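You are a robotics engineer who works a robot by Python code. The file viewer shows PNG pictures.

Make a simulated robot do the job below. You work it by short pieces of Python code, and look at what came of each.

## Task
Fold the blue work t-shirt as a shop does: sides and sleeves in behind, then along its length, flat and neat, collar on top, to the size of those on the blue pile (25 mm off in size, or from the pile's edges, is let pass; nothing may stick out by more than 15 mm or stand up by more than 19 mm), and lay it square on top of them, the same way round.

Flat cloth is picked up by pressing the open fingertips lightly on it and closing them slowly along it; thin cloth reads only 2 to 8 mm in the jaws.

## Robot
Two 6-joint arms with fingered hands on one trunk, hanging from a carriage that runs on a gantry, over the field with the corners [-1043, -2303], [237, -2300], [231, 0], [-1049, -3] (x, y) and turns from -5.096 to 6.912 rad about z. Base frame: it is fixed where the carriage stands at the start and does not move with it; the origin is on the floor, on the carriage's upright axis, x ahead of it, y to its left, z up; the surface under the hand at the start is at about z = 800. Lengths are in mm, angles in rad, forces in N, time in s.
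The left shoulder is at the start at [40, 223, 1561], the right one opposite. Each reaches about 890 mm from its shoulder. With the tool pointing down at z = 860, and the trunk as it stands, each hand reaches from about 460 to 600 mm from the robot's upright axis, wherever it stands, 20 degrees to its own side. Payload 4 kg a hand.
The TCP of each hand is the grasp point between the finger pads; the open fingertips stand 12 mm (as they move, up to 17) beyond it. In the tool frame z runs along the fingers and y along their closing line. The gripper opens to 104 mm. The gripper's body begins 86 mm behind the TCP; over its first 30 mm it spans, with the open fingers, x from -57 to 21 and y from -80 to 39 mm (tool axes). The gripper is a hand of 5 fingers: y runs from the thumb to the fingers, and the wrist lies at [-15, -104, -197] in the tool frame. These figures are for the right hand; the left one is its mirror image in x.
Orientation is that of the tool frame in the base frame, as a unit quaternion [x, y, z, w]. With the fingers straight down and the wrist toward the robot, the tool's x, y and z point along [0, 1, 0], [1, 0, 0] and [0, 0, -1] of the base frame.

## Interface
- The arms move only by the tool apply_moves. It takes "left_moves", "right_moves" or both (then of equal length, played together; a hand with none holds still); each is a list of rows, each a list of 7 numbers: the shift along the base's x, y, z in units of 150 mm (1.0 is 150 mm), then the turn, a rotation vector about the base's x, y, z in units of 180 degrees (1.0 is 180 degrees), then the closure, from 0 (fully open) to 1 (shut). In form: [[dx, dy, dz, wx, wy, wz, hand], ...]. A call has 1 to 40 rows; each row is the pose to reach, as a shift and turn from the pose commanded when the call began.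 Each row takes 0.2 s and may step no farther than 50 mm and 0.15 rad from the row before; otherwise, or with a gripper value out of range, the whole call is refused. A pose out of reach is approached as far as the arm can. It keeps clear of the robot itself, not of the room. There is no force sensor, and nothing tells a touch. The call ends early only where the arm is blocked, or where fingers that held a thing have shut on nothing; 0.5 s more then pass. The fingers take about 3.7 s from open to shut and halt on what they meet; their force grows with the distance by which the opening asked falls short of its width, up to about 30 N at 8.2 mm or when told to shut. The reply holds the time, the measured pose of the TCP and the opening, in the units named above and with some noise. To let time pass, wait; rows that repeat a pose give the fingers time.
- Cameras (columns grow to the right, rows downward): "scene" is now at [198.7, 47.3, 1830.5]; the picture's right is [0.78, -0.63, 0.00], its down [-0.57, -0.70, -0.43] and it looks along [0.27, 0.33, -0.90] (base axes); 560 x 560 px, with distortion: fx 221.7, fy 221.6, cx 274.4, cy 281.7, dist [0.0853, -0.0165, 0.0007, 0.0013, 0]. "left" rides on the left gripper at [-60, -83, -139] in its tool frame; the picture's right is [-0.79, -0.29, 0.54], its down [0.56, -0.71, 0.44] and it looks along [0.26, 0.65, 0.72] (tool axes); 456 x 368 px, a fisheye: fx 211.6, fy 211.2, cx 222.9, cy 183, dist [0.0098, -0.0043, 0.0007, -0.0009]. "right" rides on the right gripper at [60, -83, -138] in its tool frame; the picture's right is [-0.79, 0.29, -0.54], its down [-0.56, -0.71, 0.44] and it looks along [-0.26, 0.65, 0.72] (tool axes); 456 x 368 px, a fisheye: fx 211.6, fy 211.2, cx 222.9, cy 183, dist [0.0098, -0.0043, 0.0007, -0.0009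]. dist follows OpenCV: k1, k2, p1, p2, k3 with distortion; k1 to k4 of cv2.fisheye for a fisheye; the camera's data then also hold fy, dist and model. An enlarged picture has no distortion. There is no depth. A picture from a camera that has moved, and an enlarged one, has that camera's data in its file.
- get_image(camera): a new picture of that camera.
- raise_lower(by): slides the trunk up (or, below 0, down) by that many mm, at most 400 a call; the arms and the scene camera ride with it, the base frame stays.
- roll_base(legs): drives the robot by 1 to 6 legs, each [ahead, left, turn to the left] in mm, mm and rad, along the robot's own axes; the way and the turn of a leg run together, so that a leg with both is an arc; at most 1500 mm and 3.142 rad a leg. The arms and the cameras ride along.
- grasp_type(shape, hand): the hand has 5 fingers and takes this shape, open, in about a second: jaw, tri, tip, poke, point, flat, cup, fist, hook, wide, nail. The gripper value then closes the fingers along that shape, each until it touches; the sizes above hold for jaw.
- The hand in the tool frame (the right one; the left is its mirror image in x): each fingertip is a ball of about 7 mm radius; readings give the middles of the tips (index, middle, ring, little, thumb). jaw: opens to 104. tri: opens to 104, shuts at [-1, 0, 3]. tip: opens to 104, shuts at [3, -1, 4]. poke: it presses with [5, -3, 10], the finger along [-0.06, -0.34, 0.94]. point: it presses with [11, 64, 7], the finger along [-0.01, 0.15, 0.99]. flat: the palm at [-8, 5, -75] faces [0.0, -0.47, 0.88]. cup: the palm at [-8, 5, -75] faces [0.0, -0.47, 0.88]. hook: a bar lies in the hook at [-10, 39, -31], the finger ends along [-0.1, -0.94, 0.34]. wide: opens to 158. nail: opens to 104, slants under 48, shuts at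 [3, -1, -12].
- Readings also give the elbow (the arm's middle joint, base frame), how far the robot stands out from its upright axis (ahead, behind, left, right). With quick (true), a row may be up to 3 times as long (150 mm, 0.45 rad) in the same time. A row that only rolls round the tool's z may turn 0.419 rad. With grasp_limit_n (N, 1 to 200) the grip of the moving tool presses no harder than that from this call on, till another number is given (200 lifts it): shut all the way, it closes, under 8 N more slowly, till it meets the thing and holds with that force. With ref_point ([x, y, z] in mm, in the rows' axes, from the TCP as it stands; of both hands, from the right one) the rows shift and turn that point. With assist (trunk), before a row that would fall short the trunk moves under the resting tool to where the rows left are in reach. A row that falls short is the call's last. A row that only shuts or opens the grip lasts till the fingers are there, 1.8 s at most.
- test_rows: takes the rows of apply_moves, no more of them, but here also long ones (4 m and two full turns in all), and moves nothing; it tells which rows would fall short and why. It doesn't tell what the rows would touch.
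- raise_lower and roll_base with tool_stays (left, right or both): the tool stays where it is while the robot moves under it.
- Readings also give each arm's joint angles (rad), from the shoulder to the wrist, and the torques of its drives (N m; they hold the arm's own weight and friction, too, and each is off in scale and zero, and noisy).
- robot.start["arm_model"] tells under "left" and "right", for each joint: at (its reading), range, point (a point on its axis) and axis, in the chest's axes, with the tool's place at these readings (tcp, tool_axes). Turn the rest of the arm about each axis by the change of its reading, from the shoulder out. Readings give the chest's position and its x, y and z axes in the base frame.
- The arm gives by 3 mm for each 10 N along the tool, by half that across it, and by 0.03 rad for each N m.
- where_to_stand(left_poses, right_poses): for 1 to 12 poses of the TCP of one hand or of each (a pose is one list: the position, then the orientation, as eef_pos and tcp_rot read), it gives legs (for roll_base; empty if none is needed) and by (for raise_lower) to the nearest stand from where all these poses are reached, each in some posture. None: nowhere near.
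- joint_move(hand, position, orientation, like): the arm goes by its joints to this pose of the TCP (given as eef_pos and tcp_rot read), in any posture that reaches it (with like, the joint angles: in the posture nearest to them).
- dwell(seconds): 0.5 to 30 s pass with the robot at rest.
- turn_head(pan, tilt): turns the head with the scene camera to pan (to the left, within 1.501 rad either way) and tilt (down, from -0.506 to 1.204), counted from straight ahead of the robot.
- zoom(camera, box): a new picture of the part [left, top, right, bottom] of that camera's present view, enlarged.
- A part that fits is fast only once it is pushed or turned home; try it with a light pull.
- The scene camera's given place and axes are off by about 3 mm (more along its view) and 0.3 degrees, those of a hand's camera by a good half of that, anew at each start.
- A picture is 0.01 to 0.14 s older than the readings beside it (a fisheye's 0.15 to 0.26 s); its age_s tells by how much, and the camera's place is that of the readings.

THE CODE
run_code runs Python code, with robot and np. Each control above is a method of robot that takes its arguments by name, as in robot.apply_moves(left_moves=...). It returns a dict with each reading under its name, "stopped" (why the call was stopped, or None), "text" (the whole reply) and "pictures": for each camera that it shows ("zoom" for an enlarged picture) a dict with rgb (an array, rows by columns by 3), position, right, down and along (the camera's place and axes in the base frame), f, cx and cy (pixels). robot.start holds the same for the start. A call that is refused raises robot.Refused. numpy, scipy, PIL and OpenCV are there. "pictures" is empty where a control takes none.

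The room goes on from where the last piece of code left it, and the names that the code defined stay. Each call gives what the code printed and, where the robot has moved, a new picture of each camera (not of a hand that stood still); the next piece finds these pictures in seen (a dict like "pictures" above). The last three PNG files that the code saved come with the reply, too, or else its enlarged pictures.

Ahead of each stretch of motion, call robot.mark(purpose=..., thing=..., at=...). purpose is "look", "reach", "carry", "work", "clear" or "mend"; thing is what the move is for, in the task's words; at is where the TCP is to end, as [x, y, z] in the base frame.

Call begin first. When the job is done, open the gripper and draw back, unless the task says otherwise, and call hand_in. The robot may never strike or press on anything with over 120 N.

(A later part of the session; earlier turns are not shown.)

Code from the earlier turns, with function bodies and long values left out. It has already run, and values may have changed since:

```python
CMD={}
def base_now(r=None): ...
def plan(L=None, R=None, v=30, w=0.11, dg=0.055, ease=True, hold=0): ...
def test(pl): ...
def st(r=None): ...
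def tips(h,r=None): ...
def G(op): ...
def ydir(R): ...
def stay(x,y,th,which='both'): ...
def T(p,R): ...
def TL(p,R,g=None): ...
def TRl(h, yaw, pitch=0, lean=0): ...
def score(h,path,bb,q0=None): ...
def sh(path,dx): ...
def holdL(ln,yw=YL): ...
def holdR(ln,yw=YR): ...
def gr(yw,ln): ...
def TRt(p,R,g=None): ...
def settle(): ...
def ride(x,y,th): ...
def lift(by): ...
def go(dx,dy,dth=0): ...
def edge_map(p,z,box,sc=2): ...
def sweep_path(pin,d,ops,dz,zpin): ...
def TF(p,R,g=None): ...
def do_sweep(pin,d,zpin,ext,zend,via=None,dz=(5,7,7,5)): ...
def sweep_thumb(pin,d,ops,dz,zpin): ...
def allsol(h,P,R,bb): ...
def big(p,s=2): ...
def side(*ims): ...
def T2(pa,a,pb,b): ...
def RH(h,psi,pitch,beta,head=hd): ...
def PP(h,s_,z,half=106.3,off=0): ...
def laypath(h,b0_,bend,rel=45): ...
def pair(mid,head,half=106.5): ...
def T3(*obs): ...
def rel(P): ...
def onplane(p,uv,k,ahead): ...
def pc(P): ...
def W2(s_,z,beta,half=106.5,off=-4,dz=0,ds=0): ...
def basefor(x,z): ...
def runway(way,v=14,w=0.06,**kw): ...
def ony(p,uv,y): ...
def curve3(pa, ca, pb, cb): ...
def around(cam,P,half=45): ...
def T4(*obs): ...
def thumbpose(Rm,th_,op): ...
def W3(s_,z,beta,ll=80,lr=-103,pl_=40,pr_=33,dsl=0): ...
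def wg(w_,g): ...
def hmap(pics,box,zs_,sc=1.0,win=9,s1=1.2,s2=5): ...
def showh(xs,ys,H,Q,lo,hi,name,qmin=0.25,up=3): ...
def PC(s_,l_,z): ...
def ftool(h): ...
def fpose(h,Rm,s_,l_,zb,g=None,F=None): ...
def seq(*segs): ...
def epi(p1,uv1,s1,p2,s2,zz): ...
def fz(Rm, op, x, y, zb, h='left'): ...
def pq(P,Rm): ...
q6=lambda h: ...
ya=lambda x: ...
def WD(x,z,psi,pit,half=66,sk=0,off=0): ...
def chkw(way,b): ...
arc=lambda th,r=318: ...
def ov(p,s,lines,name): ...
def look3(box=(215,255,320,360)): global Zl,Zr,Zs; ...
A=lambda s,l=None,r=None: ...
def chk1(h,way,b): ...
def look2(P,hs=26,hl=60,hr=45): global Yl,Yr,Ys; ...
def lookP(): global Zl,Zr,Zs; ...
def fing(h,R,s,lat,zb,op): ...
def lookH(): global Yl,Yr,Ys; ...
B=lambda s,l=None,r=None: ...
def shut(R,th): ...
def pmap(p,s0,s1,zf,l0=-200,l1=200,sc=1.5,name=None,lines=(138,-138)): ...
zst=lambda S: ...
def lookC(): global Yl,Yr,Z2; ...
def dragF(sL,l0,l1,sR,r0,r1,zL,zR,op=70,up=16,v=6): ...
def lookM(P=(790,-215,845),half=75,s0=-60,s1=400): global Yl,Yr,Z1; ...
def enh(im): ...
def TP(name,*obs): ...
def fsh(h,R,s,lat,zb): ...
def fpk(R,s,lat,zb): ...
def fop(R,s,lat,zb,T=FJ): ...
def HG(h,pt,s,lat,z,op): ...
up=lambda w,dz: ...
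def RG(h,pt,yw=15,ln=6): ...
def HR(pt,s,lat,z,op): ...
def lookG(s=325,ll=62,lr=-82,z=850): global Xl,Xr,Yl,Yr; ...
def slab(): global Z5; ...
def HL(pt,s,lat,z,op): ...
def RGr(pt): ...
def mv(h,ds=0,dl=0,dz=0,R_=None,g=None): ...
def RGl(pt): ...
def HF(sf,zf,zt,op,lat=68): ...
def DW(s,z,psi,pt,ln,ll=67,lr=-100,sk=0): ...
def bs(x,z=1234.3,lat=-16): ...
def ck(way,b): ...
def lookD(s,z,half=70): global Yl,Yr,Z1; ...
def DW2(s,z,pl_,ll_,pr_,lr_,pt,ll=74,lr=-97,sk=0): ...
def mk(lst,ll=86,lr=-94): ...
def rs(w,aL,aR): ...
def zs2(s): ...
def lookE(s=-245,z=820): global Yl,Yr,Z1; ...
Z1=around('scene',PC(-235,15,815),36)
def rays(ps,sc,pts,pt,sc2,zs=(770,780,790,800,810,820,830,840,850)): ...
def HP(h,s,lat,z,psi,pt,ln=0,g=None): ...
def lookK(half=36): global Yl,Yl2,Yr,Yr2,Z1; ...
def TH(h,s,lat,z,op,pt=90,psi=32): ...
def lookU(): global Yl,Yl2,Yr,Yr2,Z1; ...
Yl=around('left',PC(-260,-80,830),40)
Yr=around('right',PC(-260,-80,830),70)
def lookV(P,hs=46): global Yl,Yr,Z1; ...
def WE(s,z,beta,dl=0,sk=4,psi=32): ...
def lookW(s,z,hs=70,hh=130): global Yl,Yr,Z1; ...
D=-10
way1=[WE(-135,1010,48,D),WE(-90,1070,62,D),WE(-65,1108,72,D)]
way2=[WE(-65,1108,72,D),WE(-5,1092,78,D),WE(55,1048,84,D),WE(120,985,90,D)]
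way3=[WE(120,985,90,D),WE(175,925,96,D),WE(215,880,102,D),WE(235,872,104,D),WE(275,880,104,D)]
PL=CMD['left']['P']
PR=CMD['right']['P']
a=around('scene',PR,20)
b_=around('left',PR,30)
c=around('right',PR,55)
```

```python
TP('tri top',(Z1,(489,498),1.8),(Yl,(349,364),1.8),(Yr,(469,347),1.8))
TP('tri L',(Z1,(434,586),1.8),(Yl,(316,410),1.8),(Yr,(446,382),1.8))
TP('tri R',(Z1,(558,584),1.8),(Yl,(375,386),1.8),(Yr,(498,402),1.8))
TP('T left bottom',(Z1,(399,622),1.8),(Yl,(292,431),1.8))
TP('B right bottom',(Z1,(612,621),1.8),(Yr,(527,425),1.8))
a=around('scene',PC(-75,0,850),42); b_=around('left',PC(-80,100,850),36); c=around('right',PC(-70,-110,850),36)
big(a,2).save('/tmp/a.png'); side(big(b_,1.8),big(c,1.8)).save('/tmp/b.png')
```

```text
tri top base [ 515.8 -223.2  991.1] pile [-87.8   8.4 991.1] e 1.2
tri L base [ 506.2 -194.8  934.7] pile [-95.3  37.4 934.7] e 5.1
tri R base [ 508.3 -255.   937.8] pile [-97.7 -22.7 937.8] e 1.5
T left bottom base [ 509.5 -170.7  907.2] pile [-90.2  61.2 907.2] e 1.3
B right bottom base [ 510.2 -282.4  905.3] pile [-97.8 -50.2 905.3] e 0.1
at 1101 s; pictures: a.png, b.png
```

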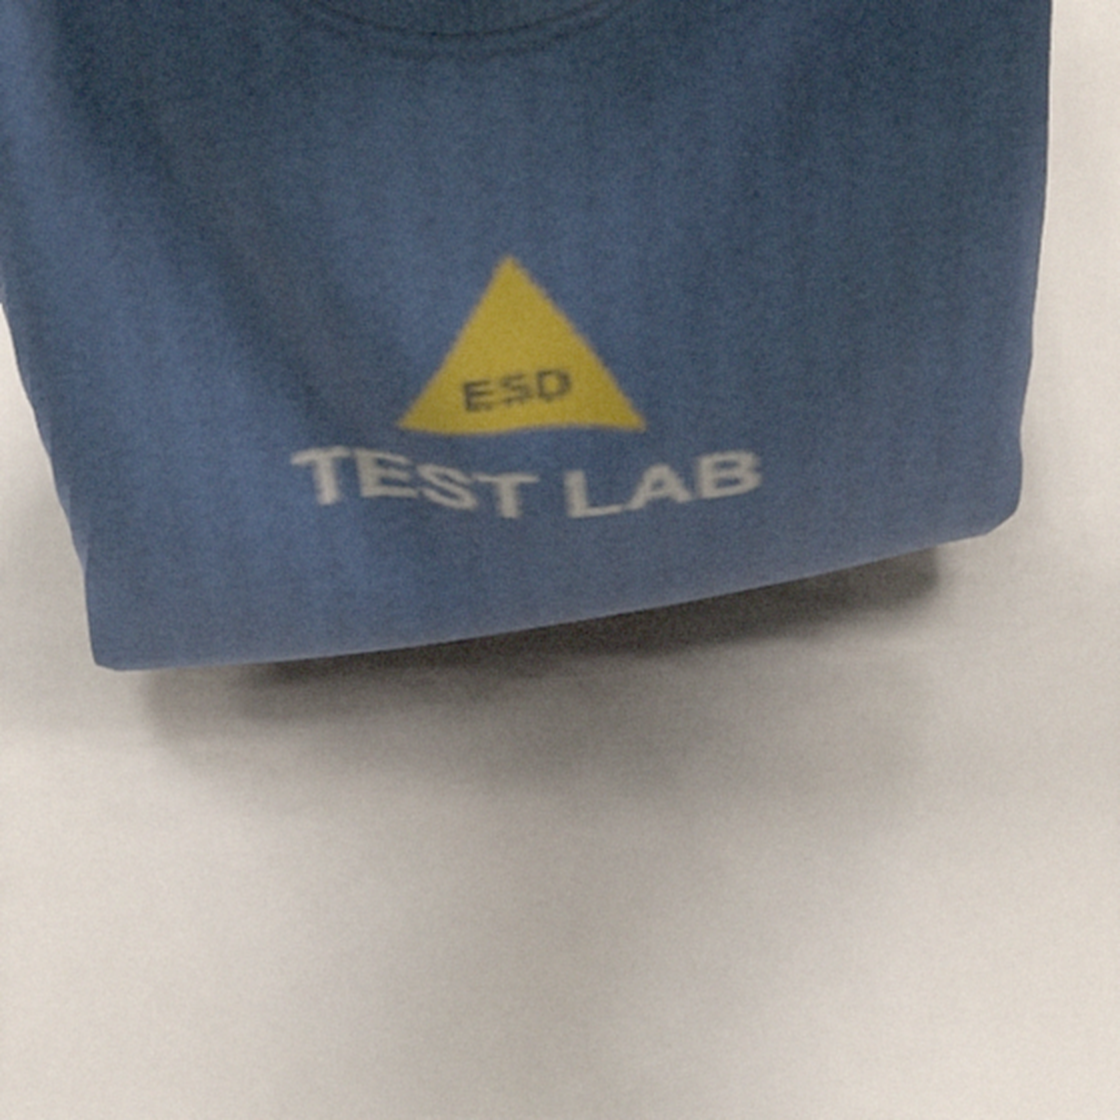

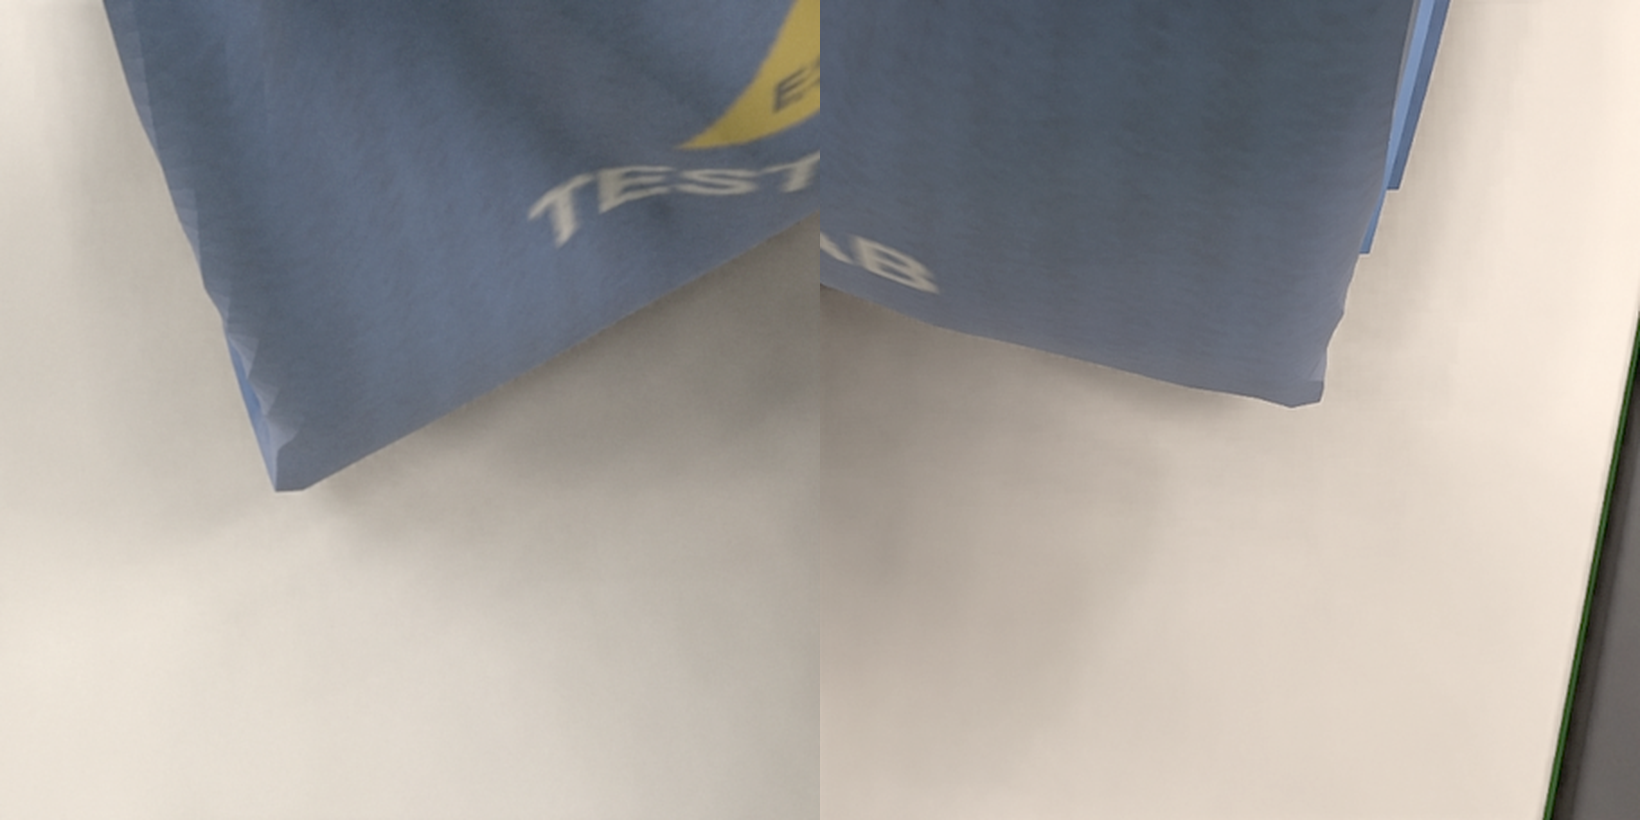

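```python
runway([WE(-78,1128,74,D)],v=10,w=0.07); st(); lookW(-60,960,75,140)
```

```text
left pos [522.3, -138.4, 1128.0] err [-0.9 -0.6  0. ] open 0.5 q [1.073, -0.15, 0.0, 1.237, 0.333, -1.417, 0.284] tq [28.05, -1.38, 0.09, 10.5, -0.25, 1.03, -0.05]
right pos [528.1, -319.0, 1127.2] err [-0.7 -0.1 -0.8] open 2.3 q [1.047, -0.129, 0.0, 1.297, 0.351, -1.449, 0.29] tq [17.9, -1.21, 0.42, 6.14, -0.23, 1.33, 0.09]
base [-2.1630e+02 -2.7900e+02  7.7000e-02  1.2343e+03] t 1102.6
at 1103 s; pictures: scene, right, left, a.png, b.png
```

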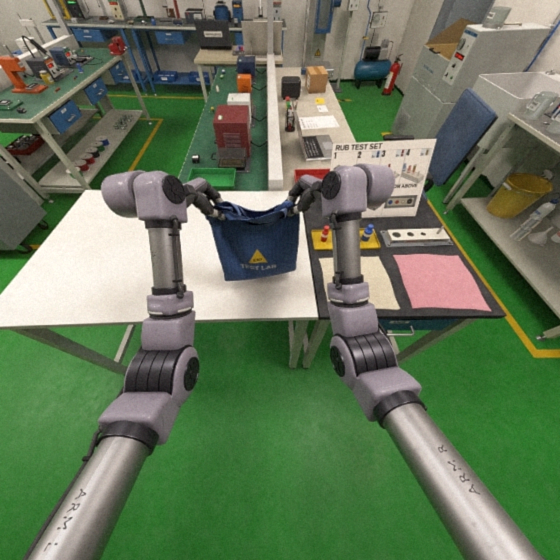

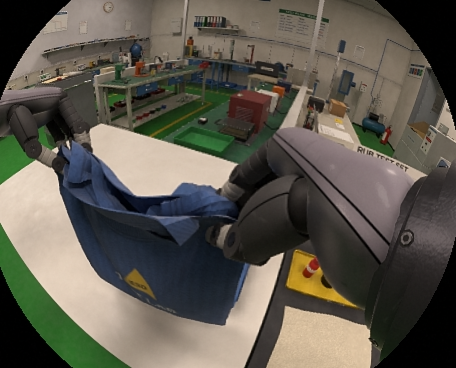

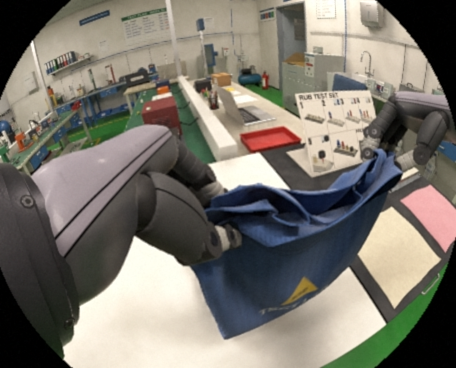

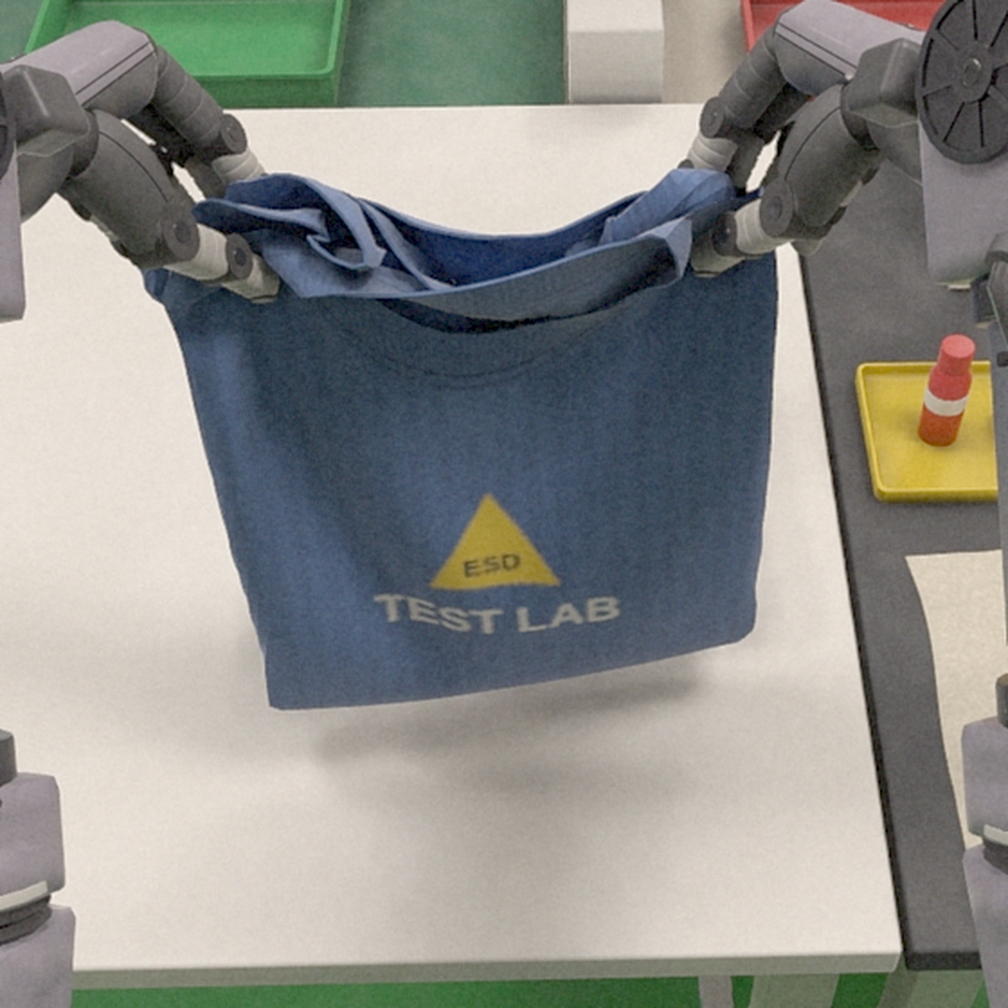

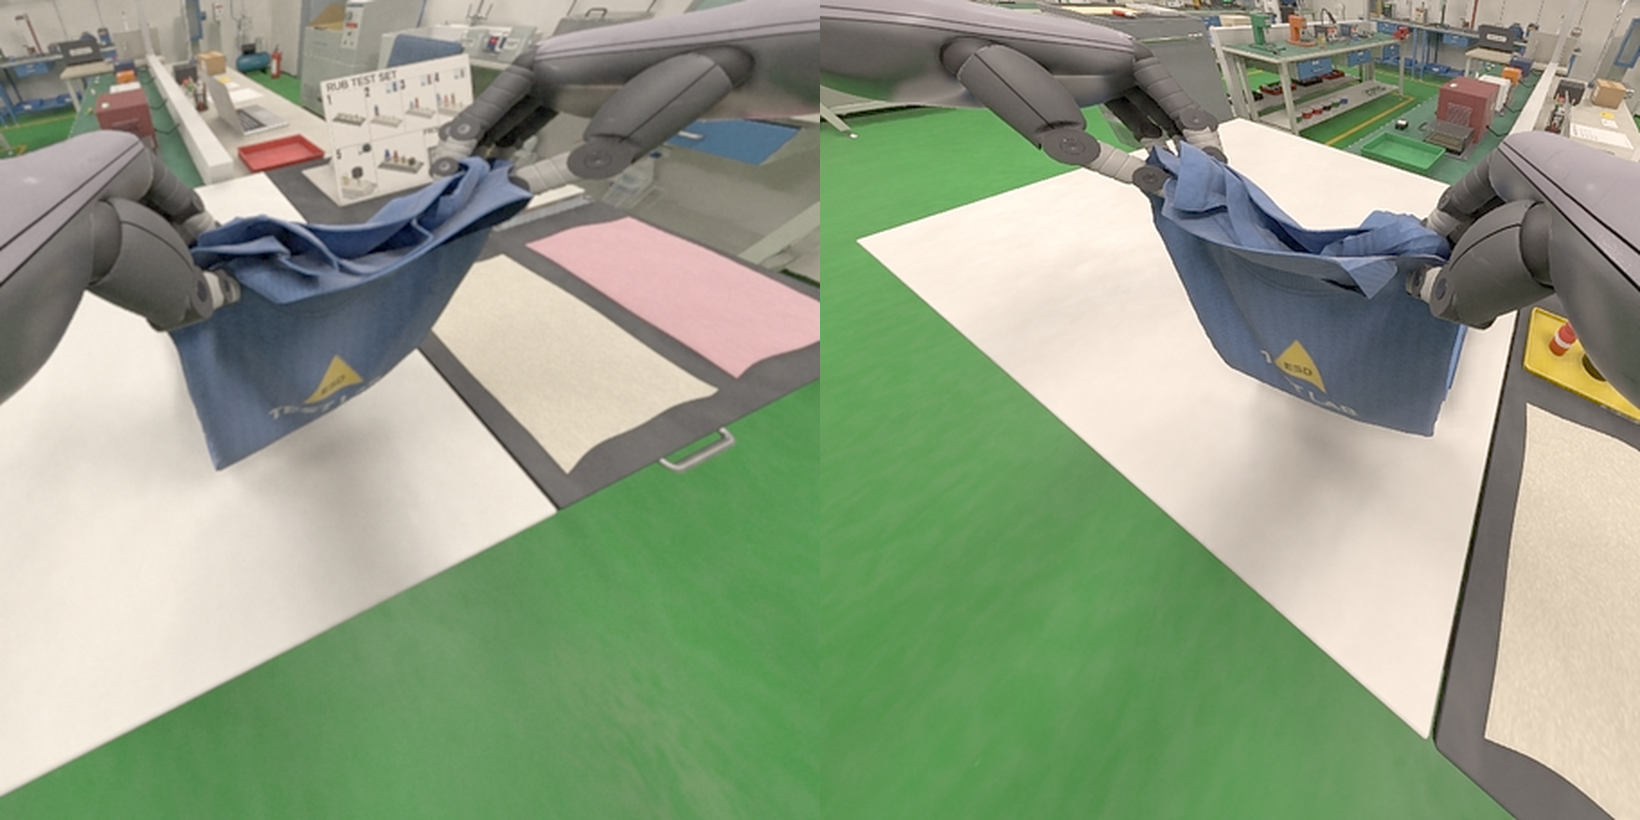

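```python
TP('L bottom',(Z1,(272,708),1.8),(Yl,(219,469),1.8))
TP('R bottom',(Z1,(748,636),1.8),(Yr,(612,435),1.8))
TP('tri top',(Z1,(487,493),1.8),(Yl,(338,353),1.8),(Yr,(478,340),1.8))
TP('L top edge',(Z1,(146,283),1.8),(Yl,(167,332),1.8))
a=around('scene',PC(-75,0,870),42); b_=around('left',PC(-90,110,880),30); c=around('right',PC(-80,-120,880),30)
big(a,2).save('/tmp/a.png'); side(big(b_,1.8),big(c,1.8)).save('/tmp/b.png')
print(Z1['position'],pc(Z1['position']),pc(Yl['position']),pc(Yr['position']))
```

```text
L bottom base [ 486.6 -101.9  866.6] pile [-107.8  131.6  866.6] e 0.6
R bottom base [ 527.1 -356.6  869.7] pile [ -86.6 -125.5  869.7] e 0.5
tri top base [ 501.  -224.8 1011.2] pile [-102.7    7.9 1011.2] e 0.7
L top edge base [ 481.3 -105.2 1147.7] pile [-113.4  128.7 1147.7] e 0.0
[  15.8 -268.4 1515.5] [-5.8980e+02  8.0000e-01  1.5155e+03] [-184.1  119.9 1259.1] [-191.  -115.4 1257.8]
at 1103 s; pictures: a.png, b.png
```

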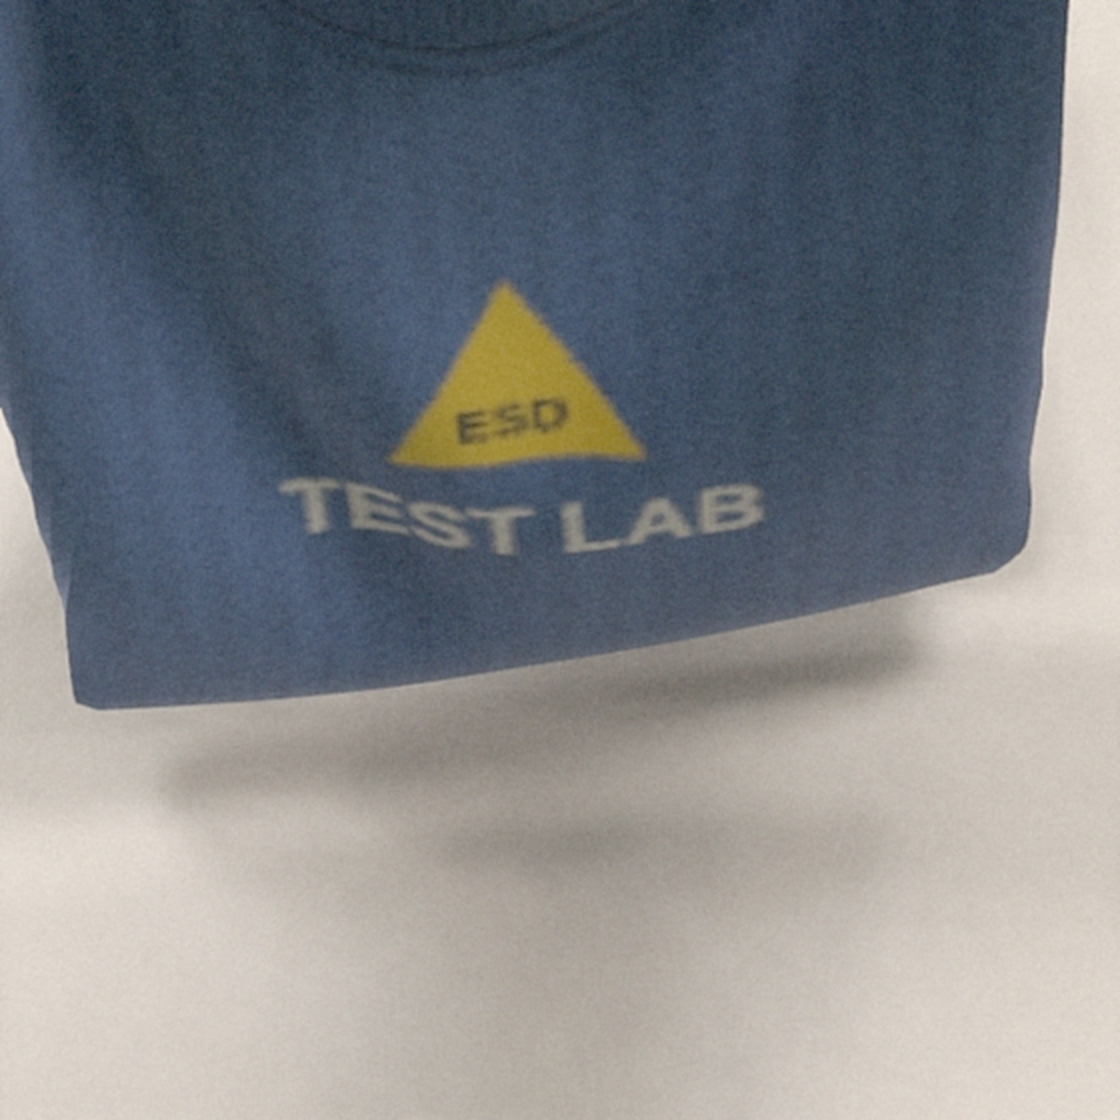

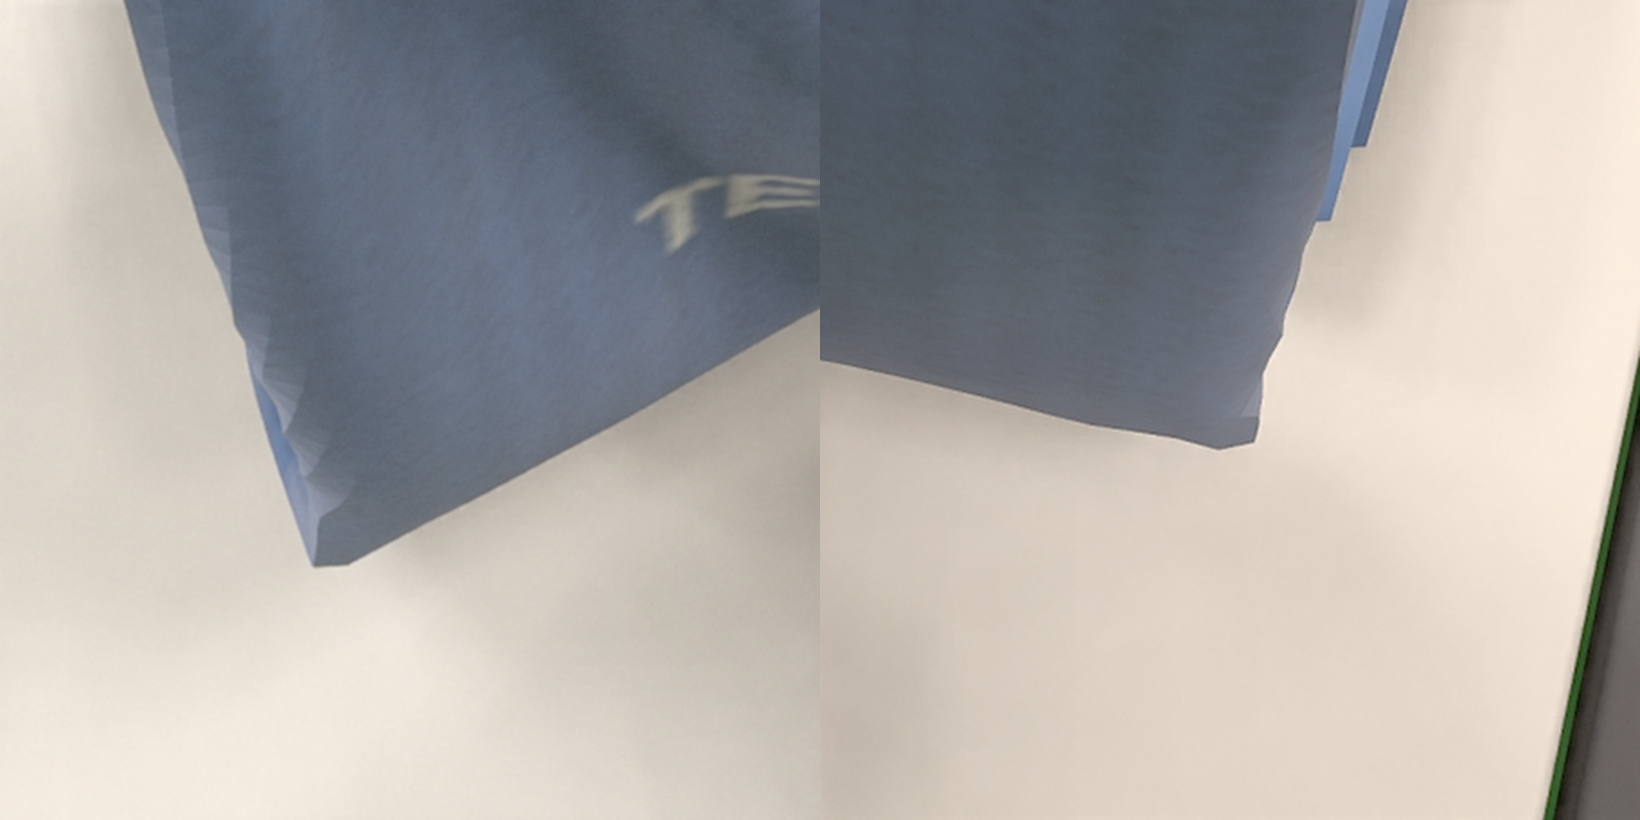

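```python
runway([WE(-42,1098,74,D)],v=14,w=0.07)
b=bs(-15,lat=2); stay(b[0],b[1],b[2])
way2=[WE(8,1076,79,D),WE(68,1030,85,D),WE(122,978,90,D)]
ck(way2,base_now())
runway(way2,v=14,w=0.07); st(); lookW(50,880,75,140)
```

```text
left (12,1076) e0 q1 0.76 q2 -0.21 q4 1.75 q6 -1.70 | (72,1030) e0 q1 0.88 q2 -0.15 q4 1.37 q6 -1.53 | (126,978) e0 q1 1.07 q2 -0.12 q4 0.84 q6 -1.29
right (4,1076) e0 q1 0.75 q2 -0.21 q4 1.78 q6 -1.72 | (64,1030) e0 q1 0.86 q2 -0.15 q4 1.42 q6 -1.56 | (118,978) e0 q1 1.03 q2 -0.12 q4 0.92 q6 -1.33
left pos [722.8, -123.0, 978.1] err [ 0.1 -0.2  0.1] open 0.5 q [1.073, -0.119, 0.0, 0.833, 0.38, -1.292, 0.25] tq [28.69, -1.49, 0.22, 11.8, -0.6, 0.85, 0.01]
right pos [728.2, -304.7, 978.2] err [-0.1 -0.8  0.2] open 2.3 q [1.026, -0.115, 0.0, 0.925, 0.379, -1.333, 0.269] tq [18.05, -1.91, -0.28, 6.89, -0.55, 0.7, 0.11]
base [-1.9100e+01 -2.6960e+02  7.7000e-02  1.2343e+03] t 1113.4
at 1114 s; pictures: scene, right, left, a.png, b.png
```

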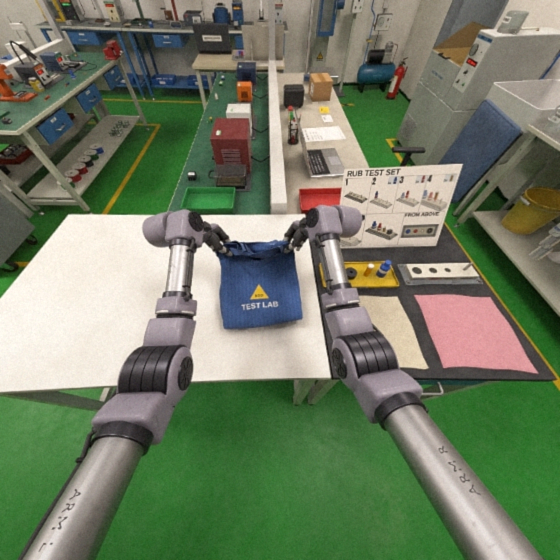

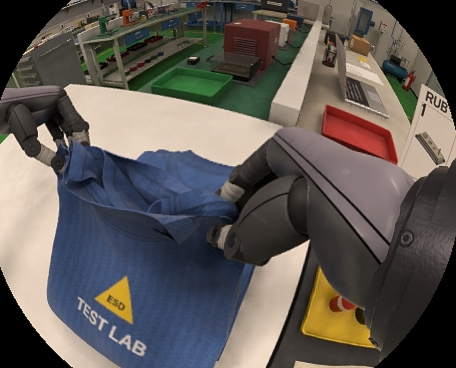

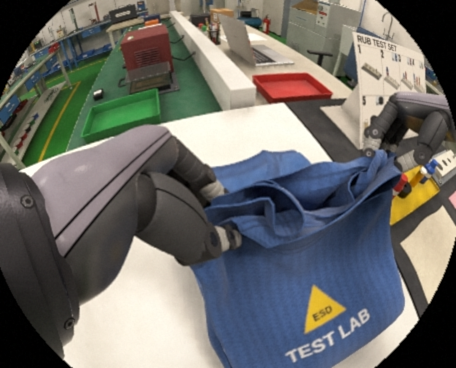

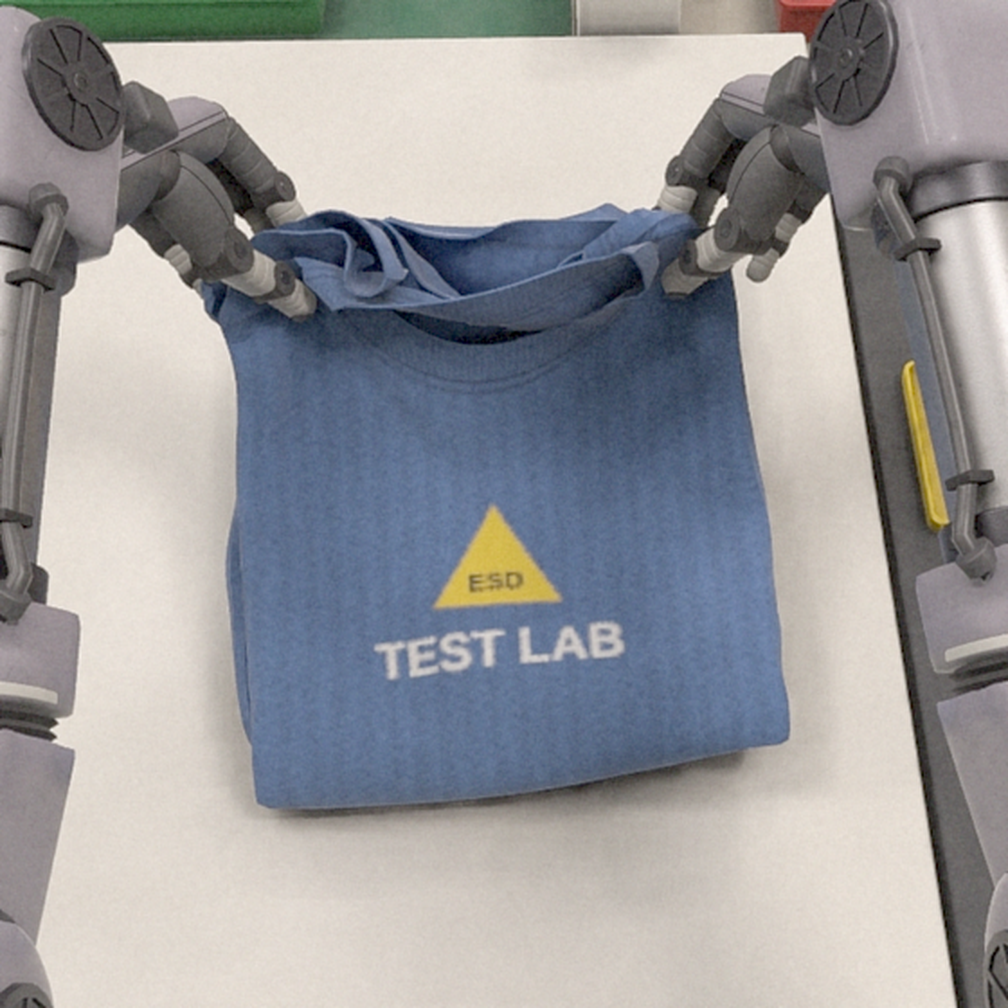

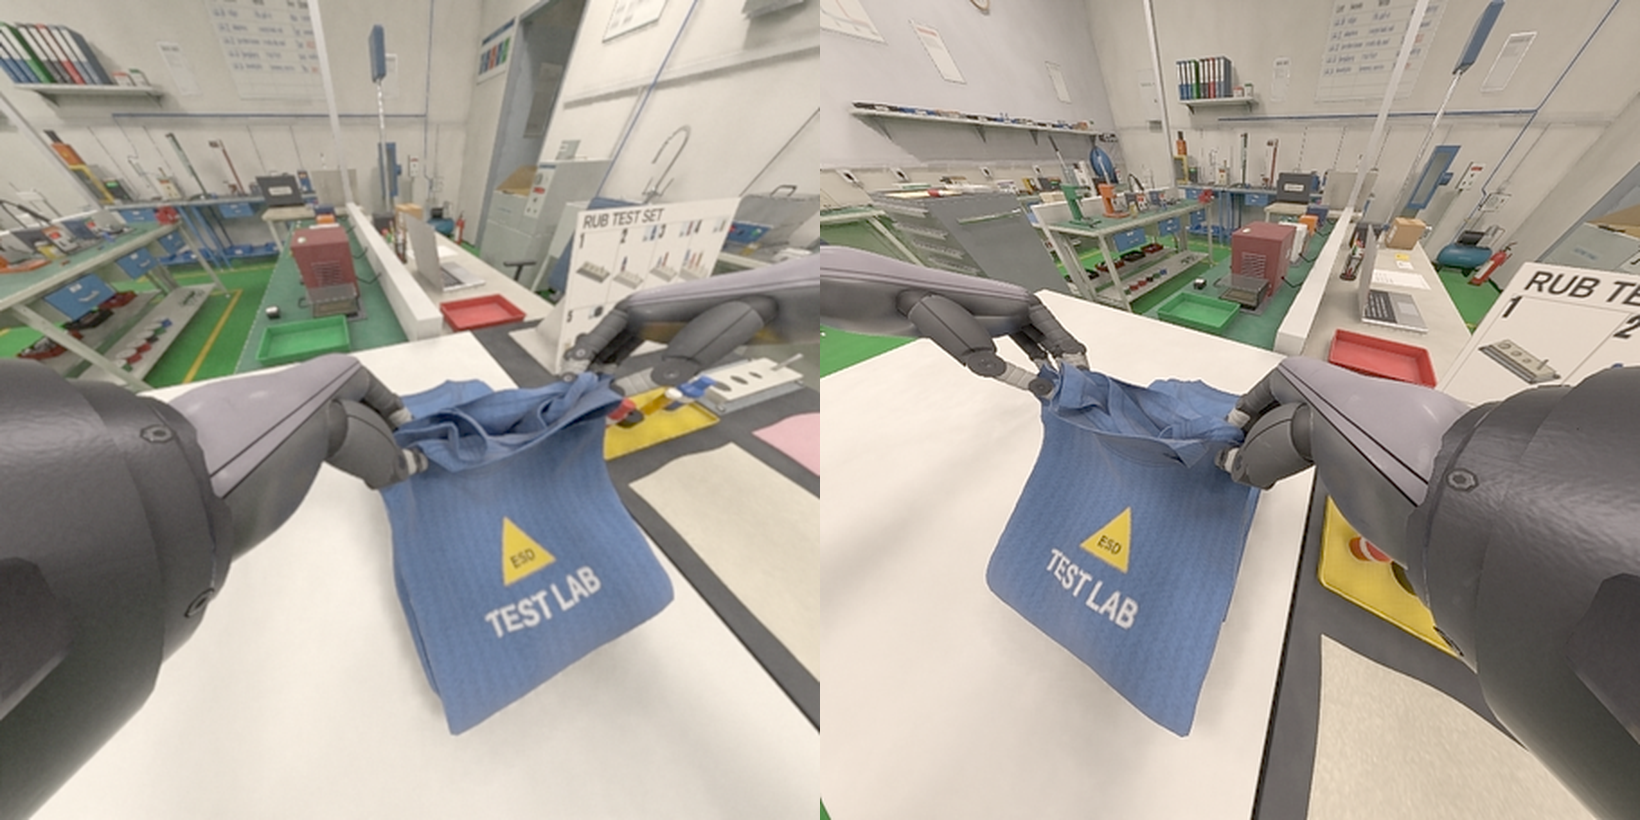

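```python
TP('L bottom',(Z1,(260,804),1.8),(Yl,(453,733),1.8),(Yr,(168,585),1.8))
TP('R bottom',(Z1,(787,742),1.8),(Yl,(672,600),1.8),(Yr,(367,734),1.8))
TP('tri top',(Z1,(493,504),1.8),(Yl,(506,516),1.8),(Yr,(308,506),1.8))
TP('tri L',(Z1,(433,608),1.8),(Yl,(504,586),1.8),(Yr,(260,543),1.8))
TP('tri R',(Z1,(561,602),1.8),(Yl,(555,560),1.8),(Yr,(309,574),1.8))
p=around('scene',PC(30,0,860),62)
pmap(p,-130,200,860,sc=2.4).save('/tmp/a.png')
b_=around('left',PC(0,120,850),45); c=around('right',PC(0,-120,850),45)
side(big(b_,1.8),big(c,1.8)).save('/tmp/b.png')
```

```text
L bottom base [520.  -97.4 828.2] pile [-74.2 133.5 828.2] e 2.3
R bottom base [ 538.2 -357.   842.2] pile [ -75.5 -126.7  842.2] e 0.9
tri top base [ 655.  -212.5  885.1] pile [ 51.8   8.6 885.1] e 1.3
tri L base [ 602.1 -182.5  870.2] pile [  1.3  42.5 870.2] e 1.7
tri R base [ 604.6 -248.1  867.4] pile [ -1.1 -23.1 867.4] e 1.3
at 1114 s; pictures: a.png, b.png
```

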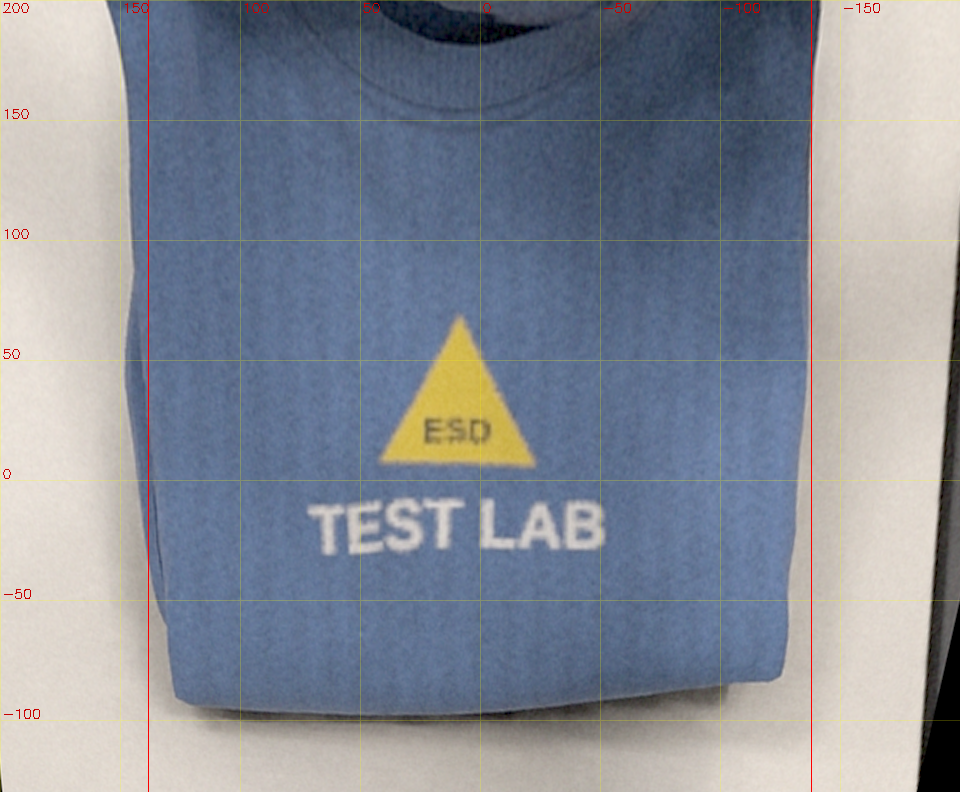

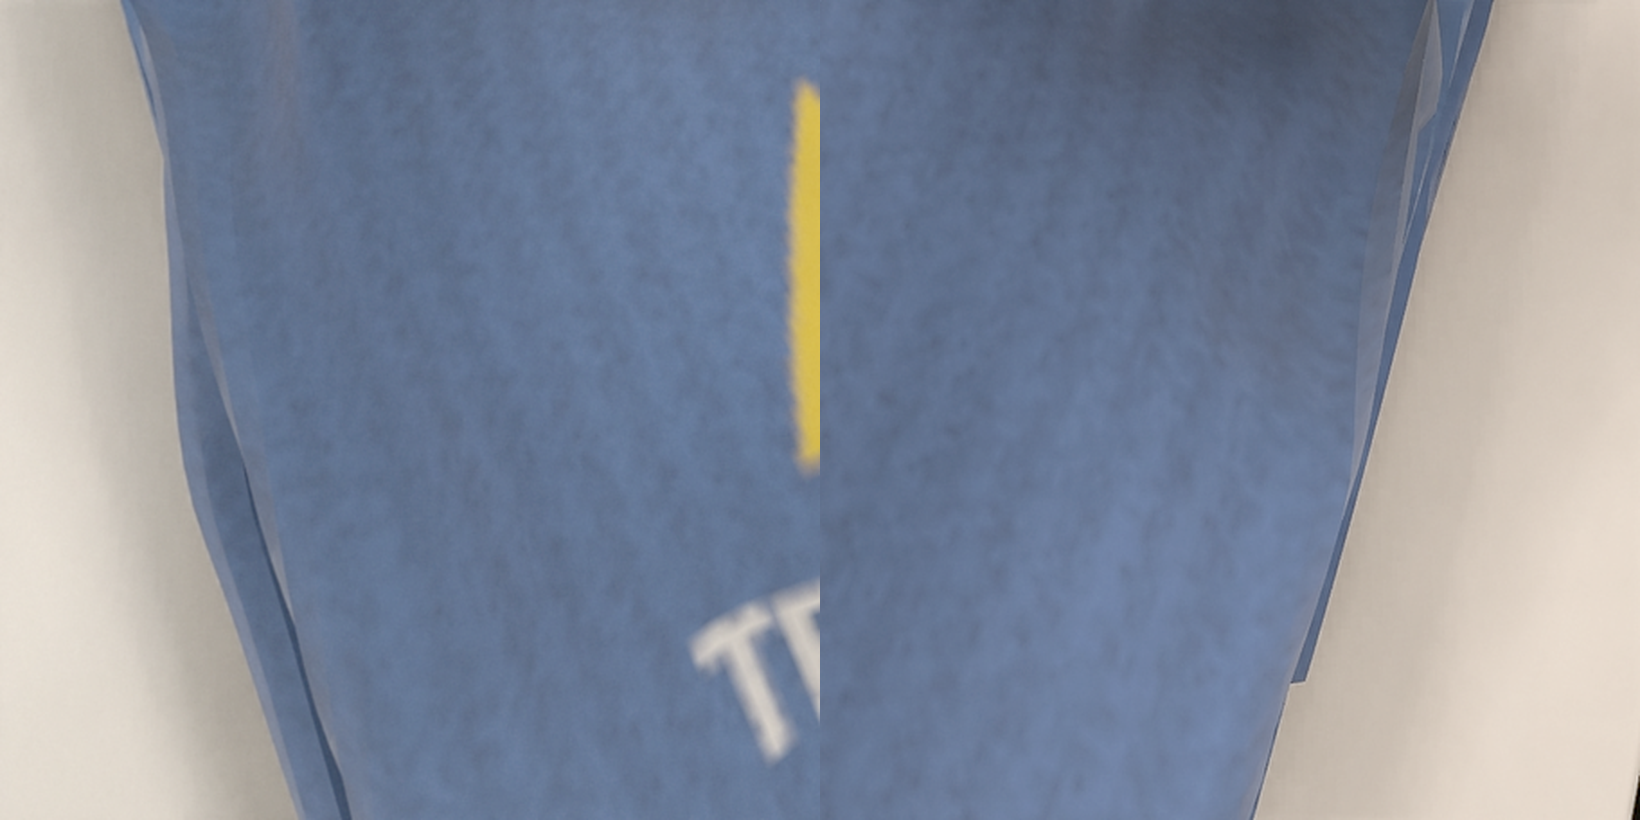

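```python
Pq=PC(95,5,930)
Z1=around('scene',Pq,50); Yl=around('left',Pq,75); Yr=around('right',Pq,75)
big(Z1,2).save('/tmp/a.png'); side(big(Yl,1.8),big(Yr,1.8)).save('/tmp/b.png')
```

```text
at 1114 s; pictures: a.png, b.png
```

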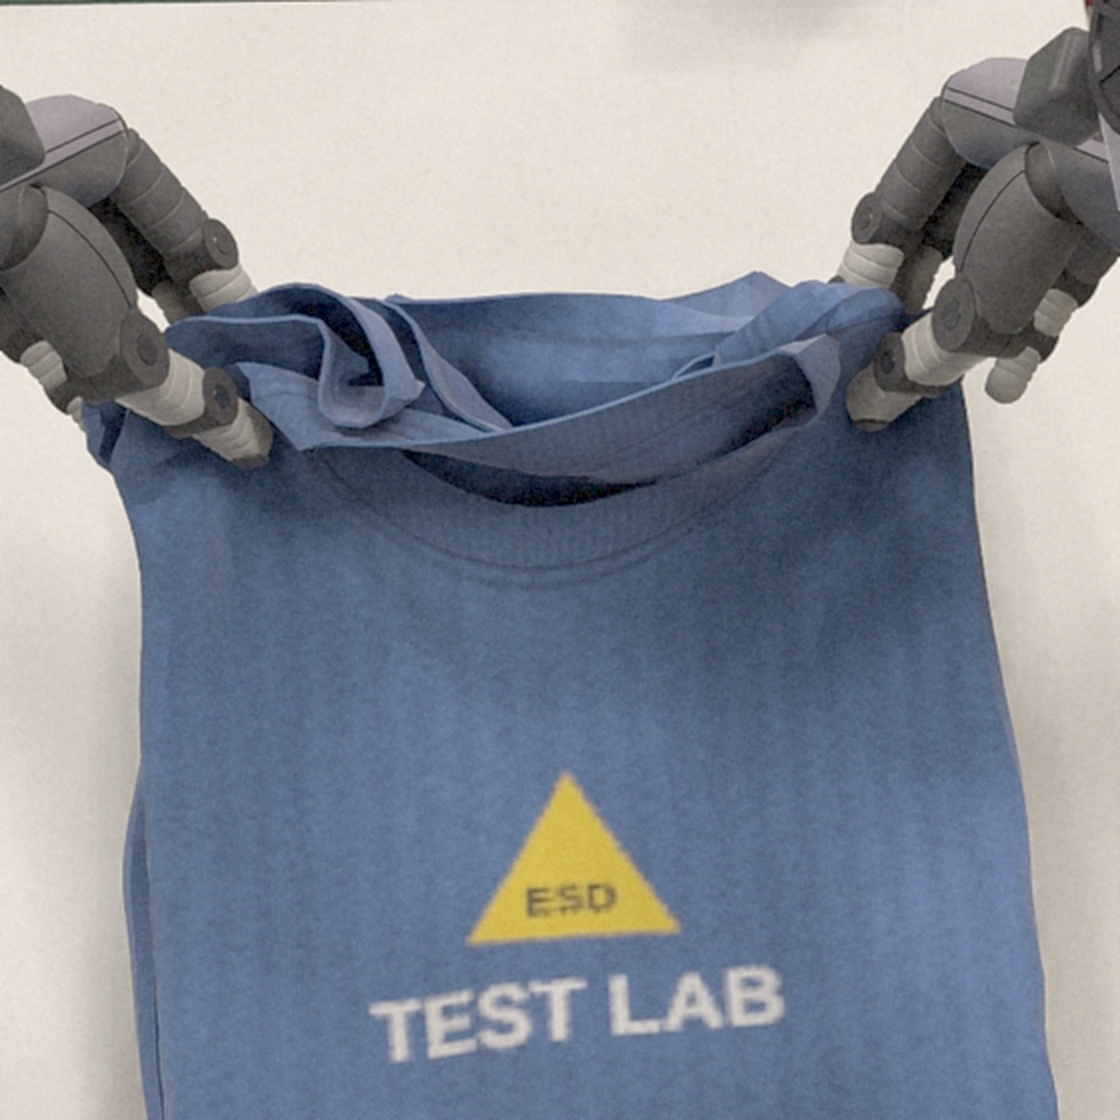

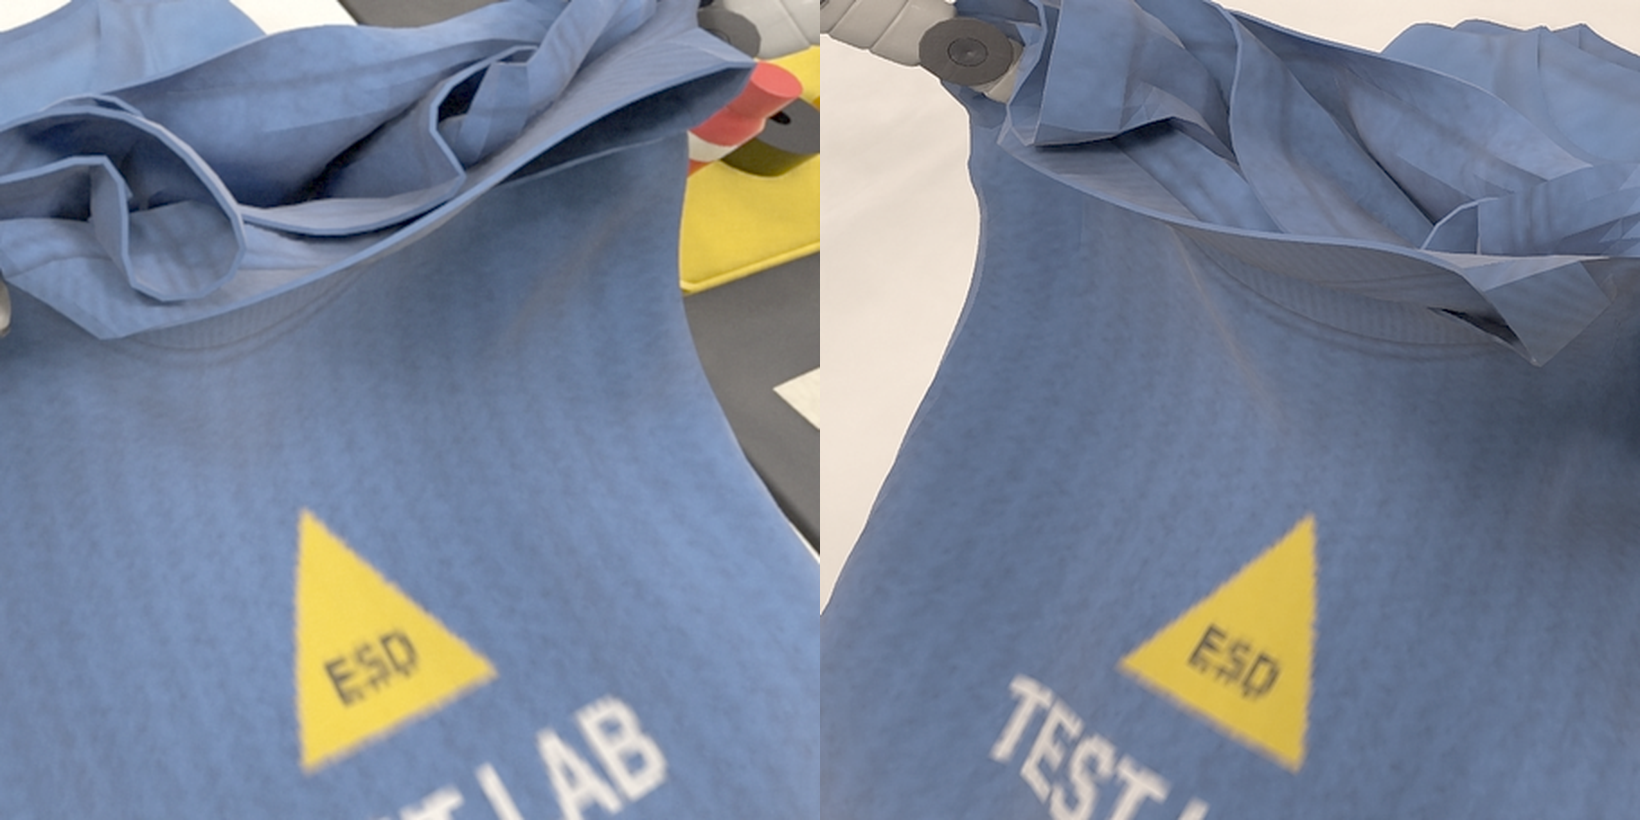

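```python
TP('seam',(Z1,(548,585),2),(Yl,(255,355),1.8),(Yr,(540,345),1.8))
TP('tri top',(Z1,(567,770),2),(Yl,(305,507),1.8),(Yr,(491,512),1.8))
b=bs(195,lat=2); stay(b[0],b[1],b[2])
way3=[WE(168,928,96,D),WE(198,892,101,D)]
ck(way3,base_now())
runway(way3,v=12,w=0.07); st()
def lookP(z=862,s0=-110,s1=370):
    global Z1,Yl,Yr
    Z1=around('scene',PC(130,0,860),88)
    side(big(Z1,1.7),pmap(Z1,s0,s1,z,sc=2.0)).save('/tmp/a.png')
    Pm=(CMD['left']['P']+CMD['right']['P'])/2
    Yl=around('left',Pm+np.array([-10,0,-10]),110); Yr=around('right',Pm+np.array([-10,0,-10]),110)
    side(big(Yl,1.8),big(Yr,1.8)).save('/tmp/b.png')
lookP()
```

```text
seam base [ 697.7 -208.2  916.8] pile [ 94.7   9.7 916.8] e 7.7
tri top base [ 655.6 -212.6  883.6] pile [ 52.4   8.5 883.6] e 1.8
left (172,928) e0 q1 0.64 q2 -0.17 q4 1.53 q6 -1.64 | (202,892) e0 q1 0.74 q2 -0.14 q4 1.24 q6 -1.54
right (164,928) e0 q1 0.62 q2 -0.18 q4 1.56 q6 -1.66 | (194,892) e0 q1 0.71 q2 -0.14 q4 1.28 q6 -1.56
left pos [797.5, -116.8, 892.1] err [-1.   0.3  0.1] open 0.5 q [0.738, -0.138, 0.0, 1.237, 0.339, -1.534, 0.342] tq [23.99, -2.35, -0.07, 11.35, -0.55, 0.71, 0.06]
right pos [803.3, -297.8, 891.9] err [-0.8  0.4 -0.1] open 2.3 q [0.714, -0.143, 0.0, 1.281, 0.337, -1.555, 0.353] tq [15.33, -3.14, -0.67, 6.63, -0.32, 0.71, 0.24]
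base [ 1.5570e+02 -2.5610e+02  7.5000e-02  1.2343e+03] t 1121.2
at 1122 s; pictures: scene, right, left, a.png, b.png
```

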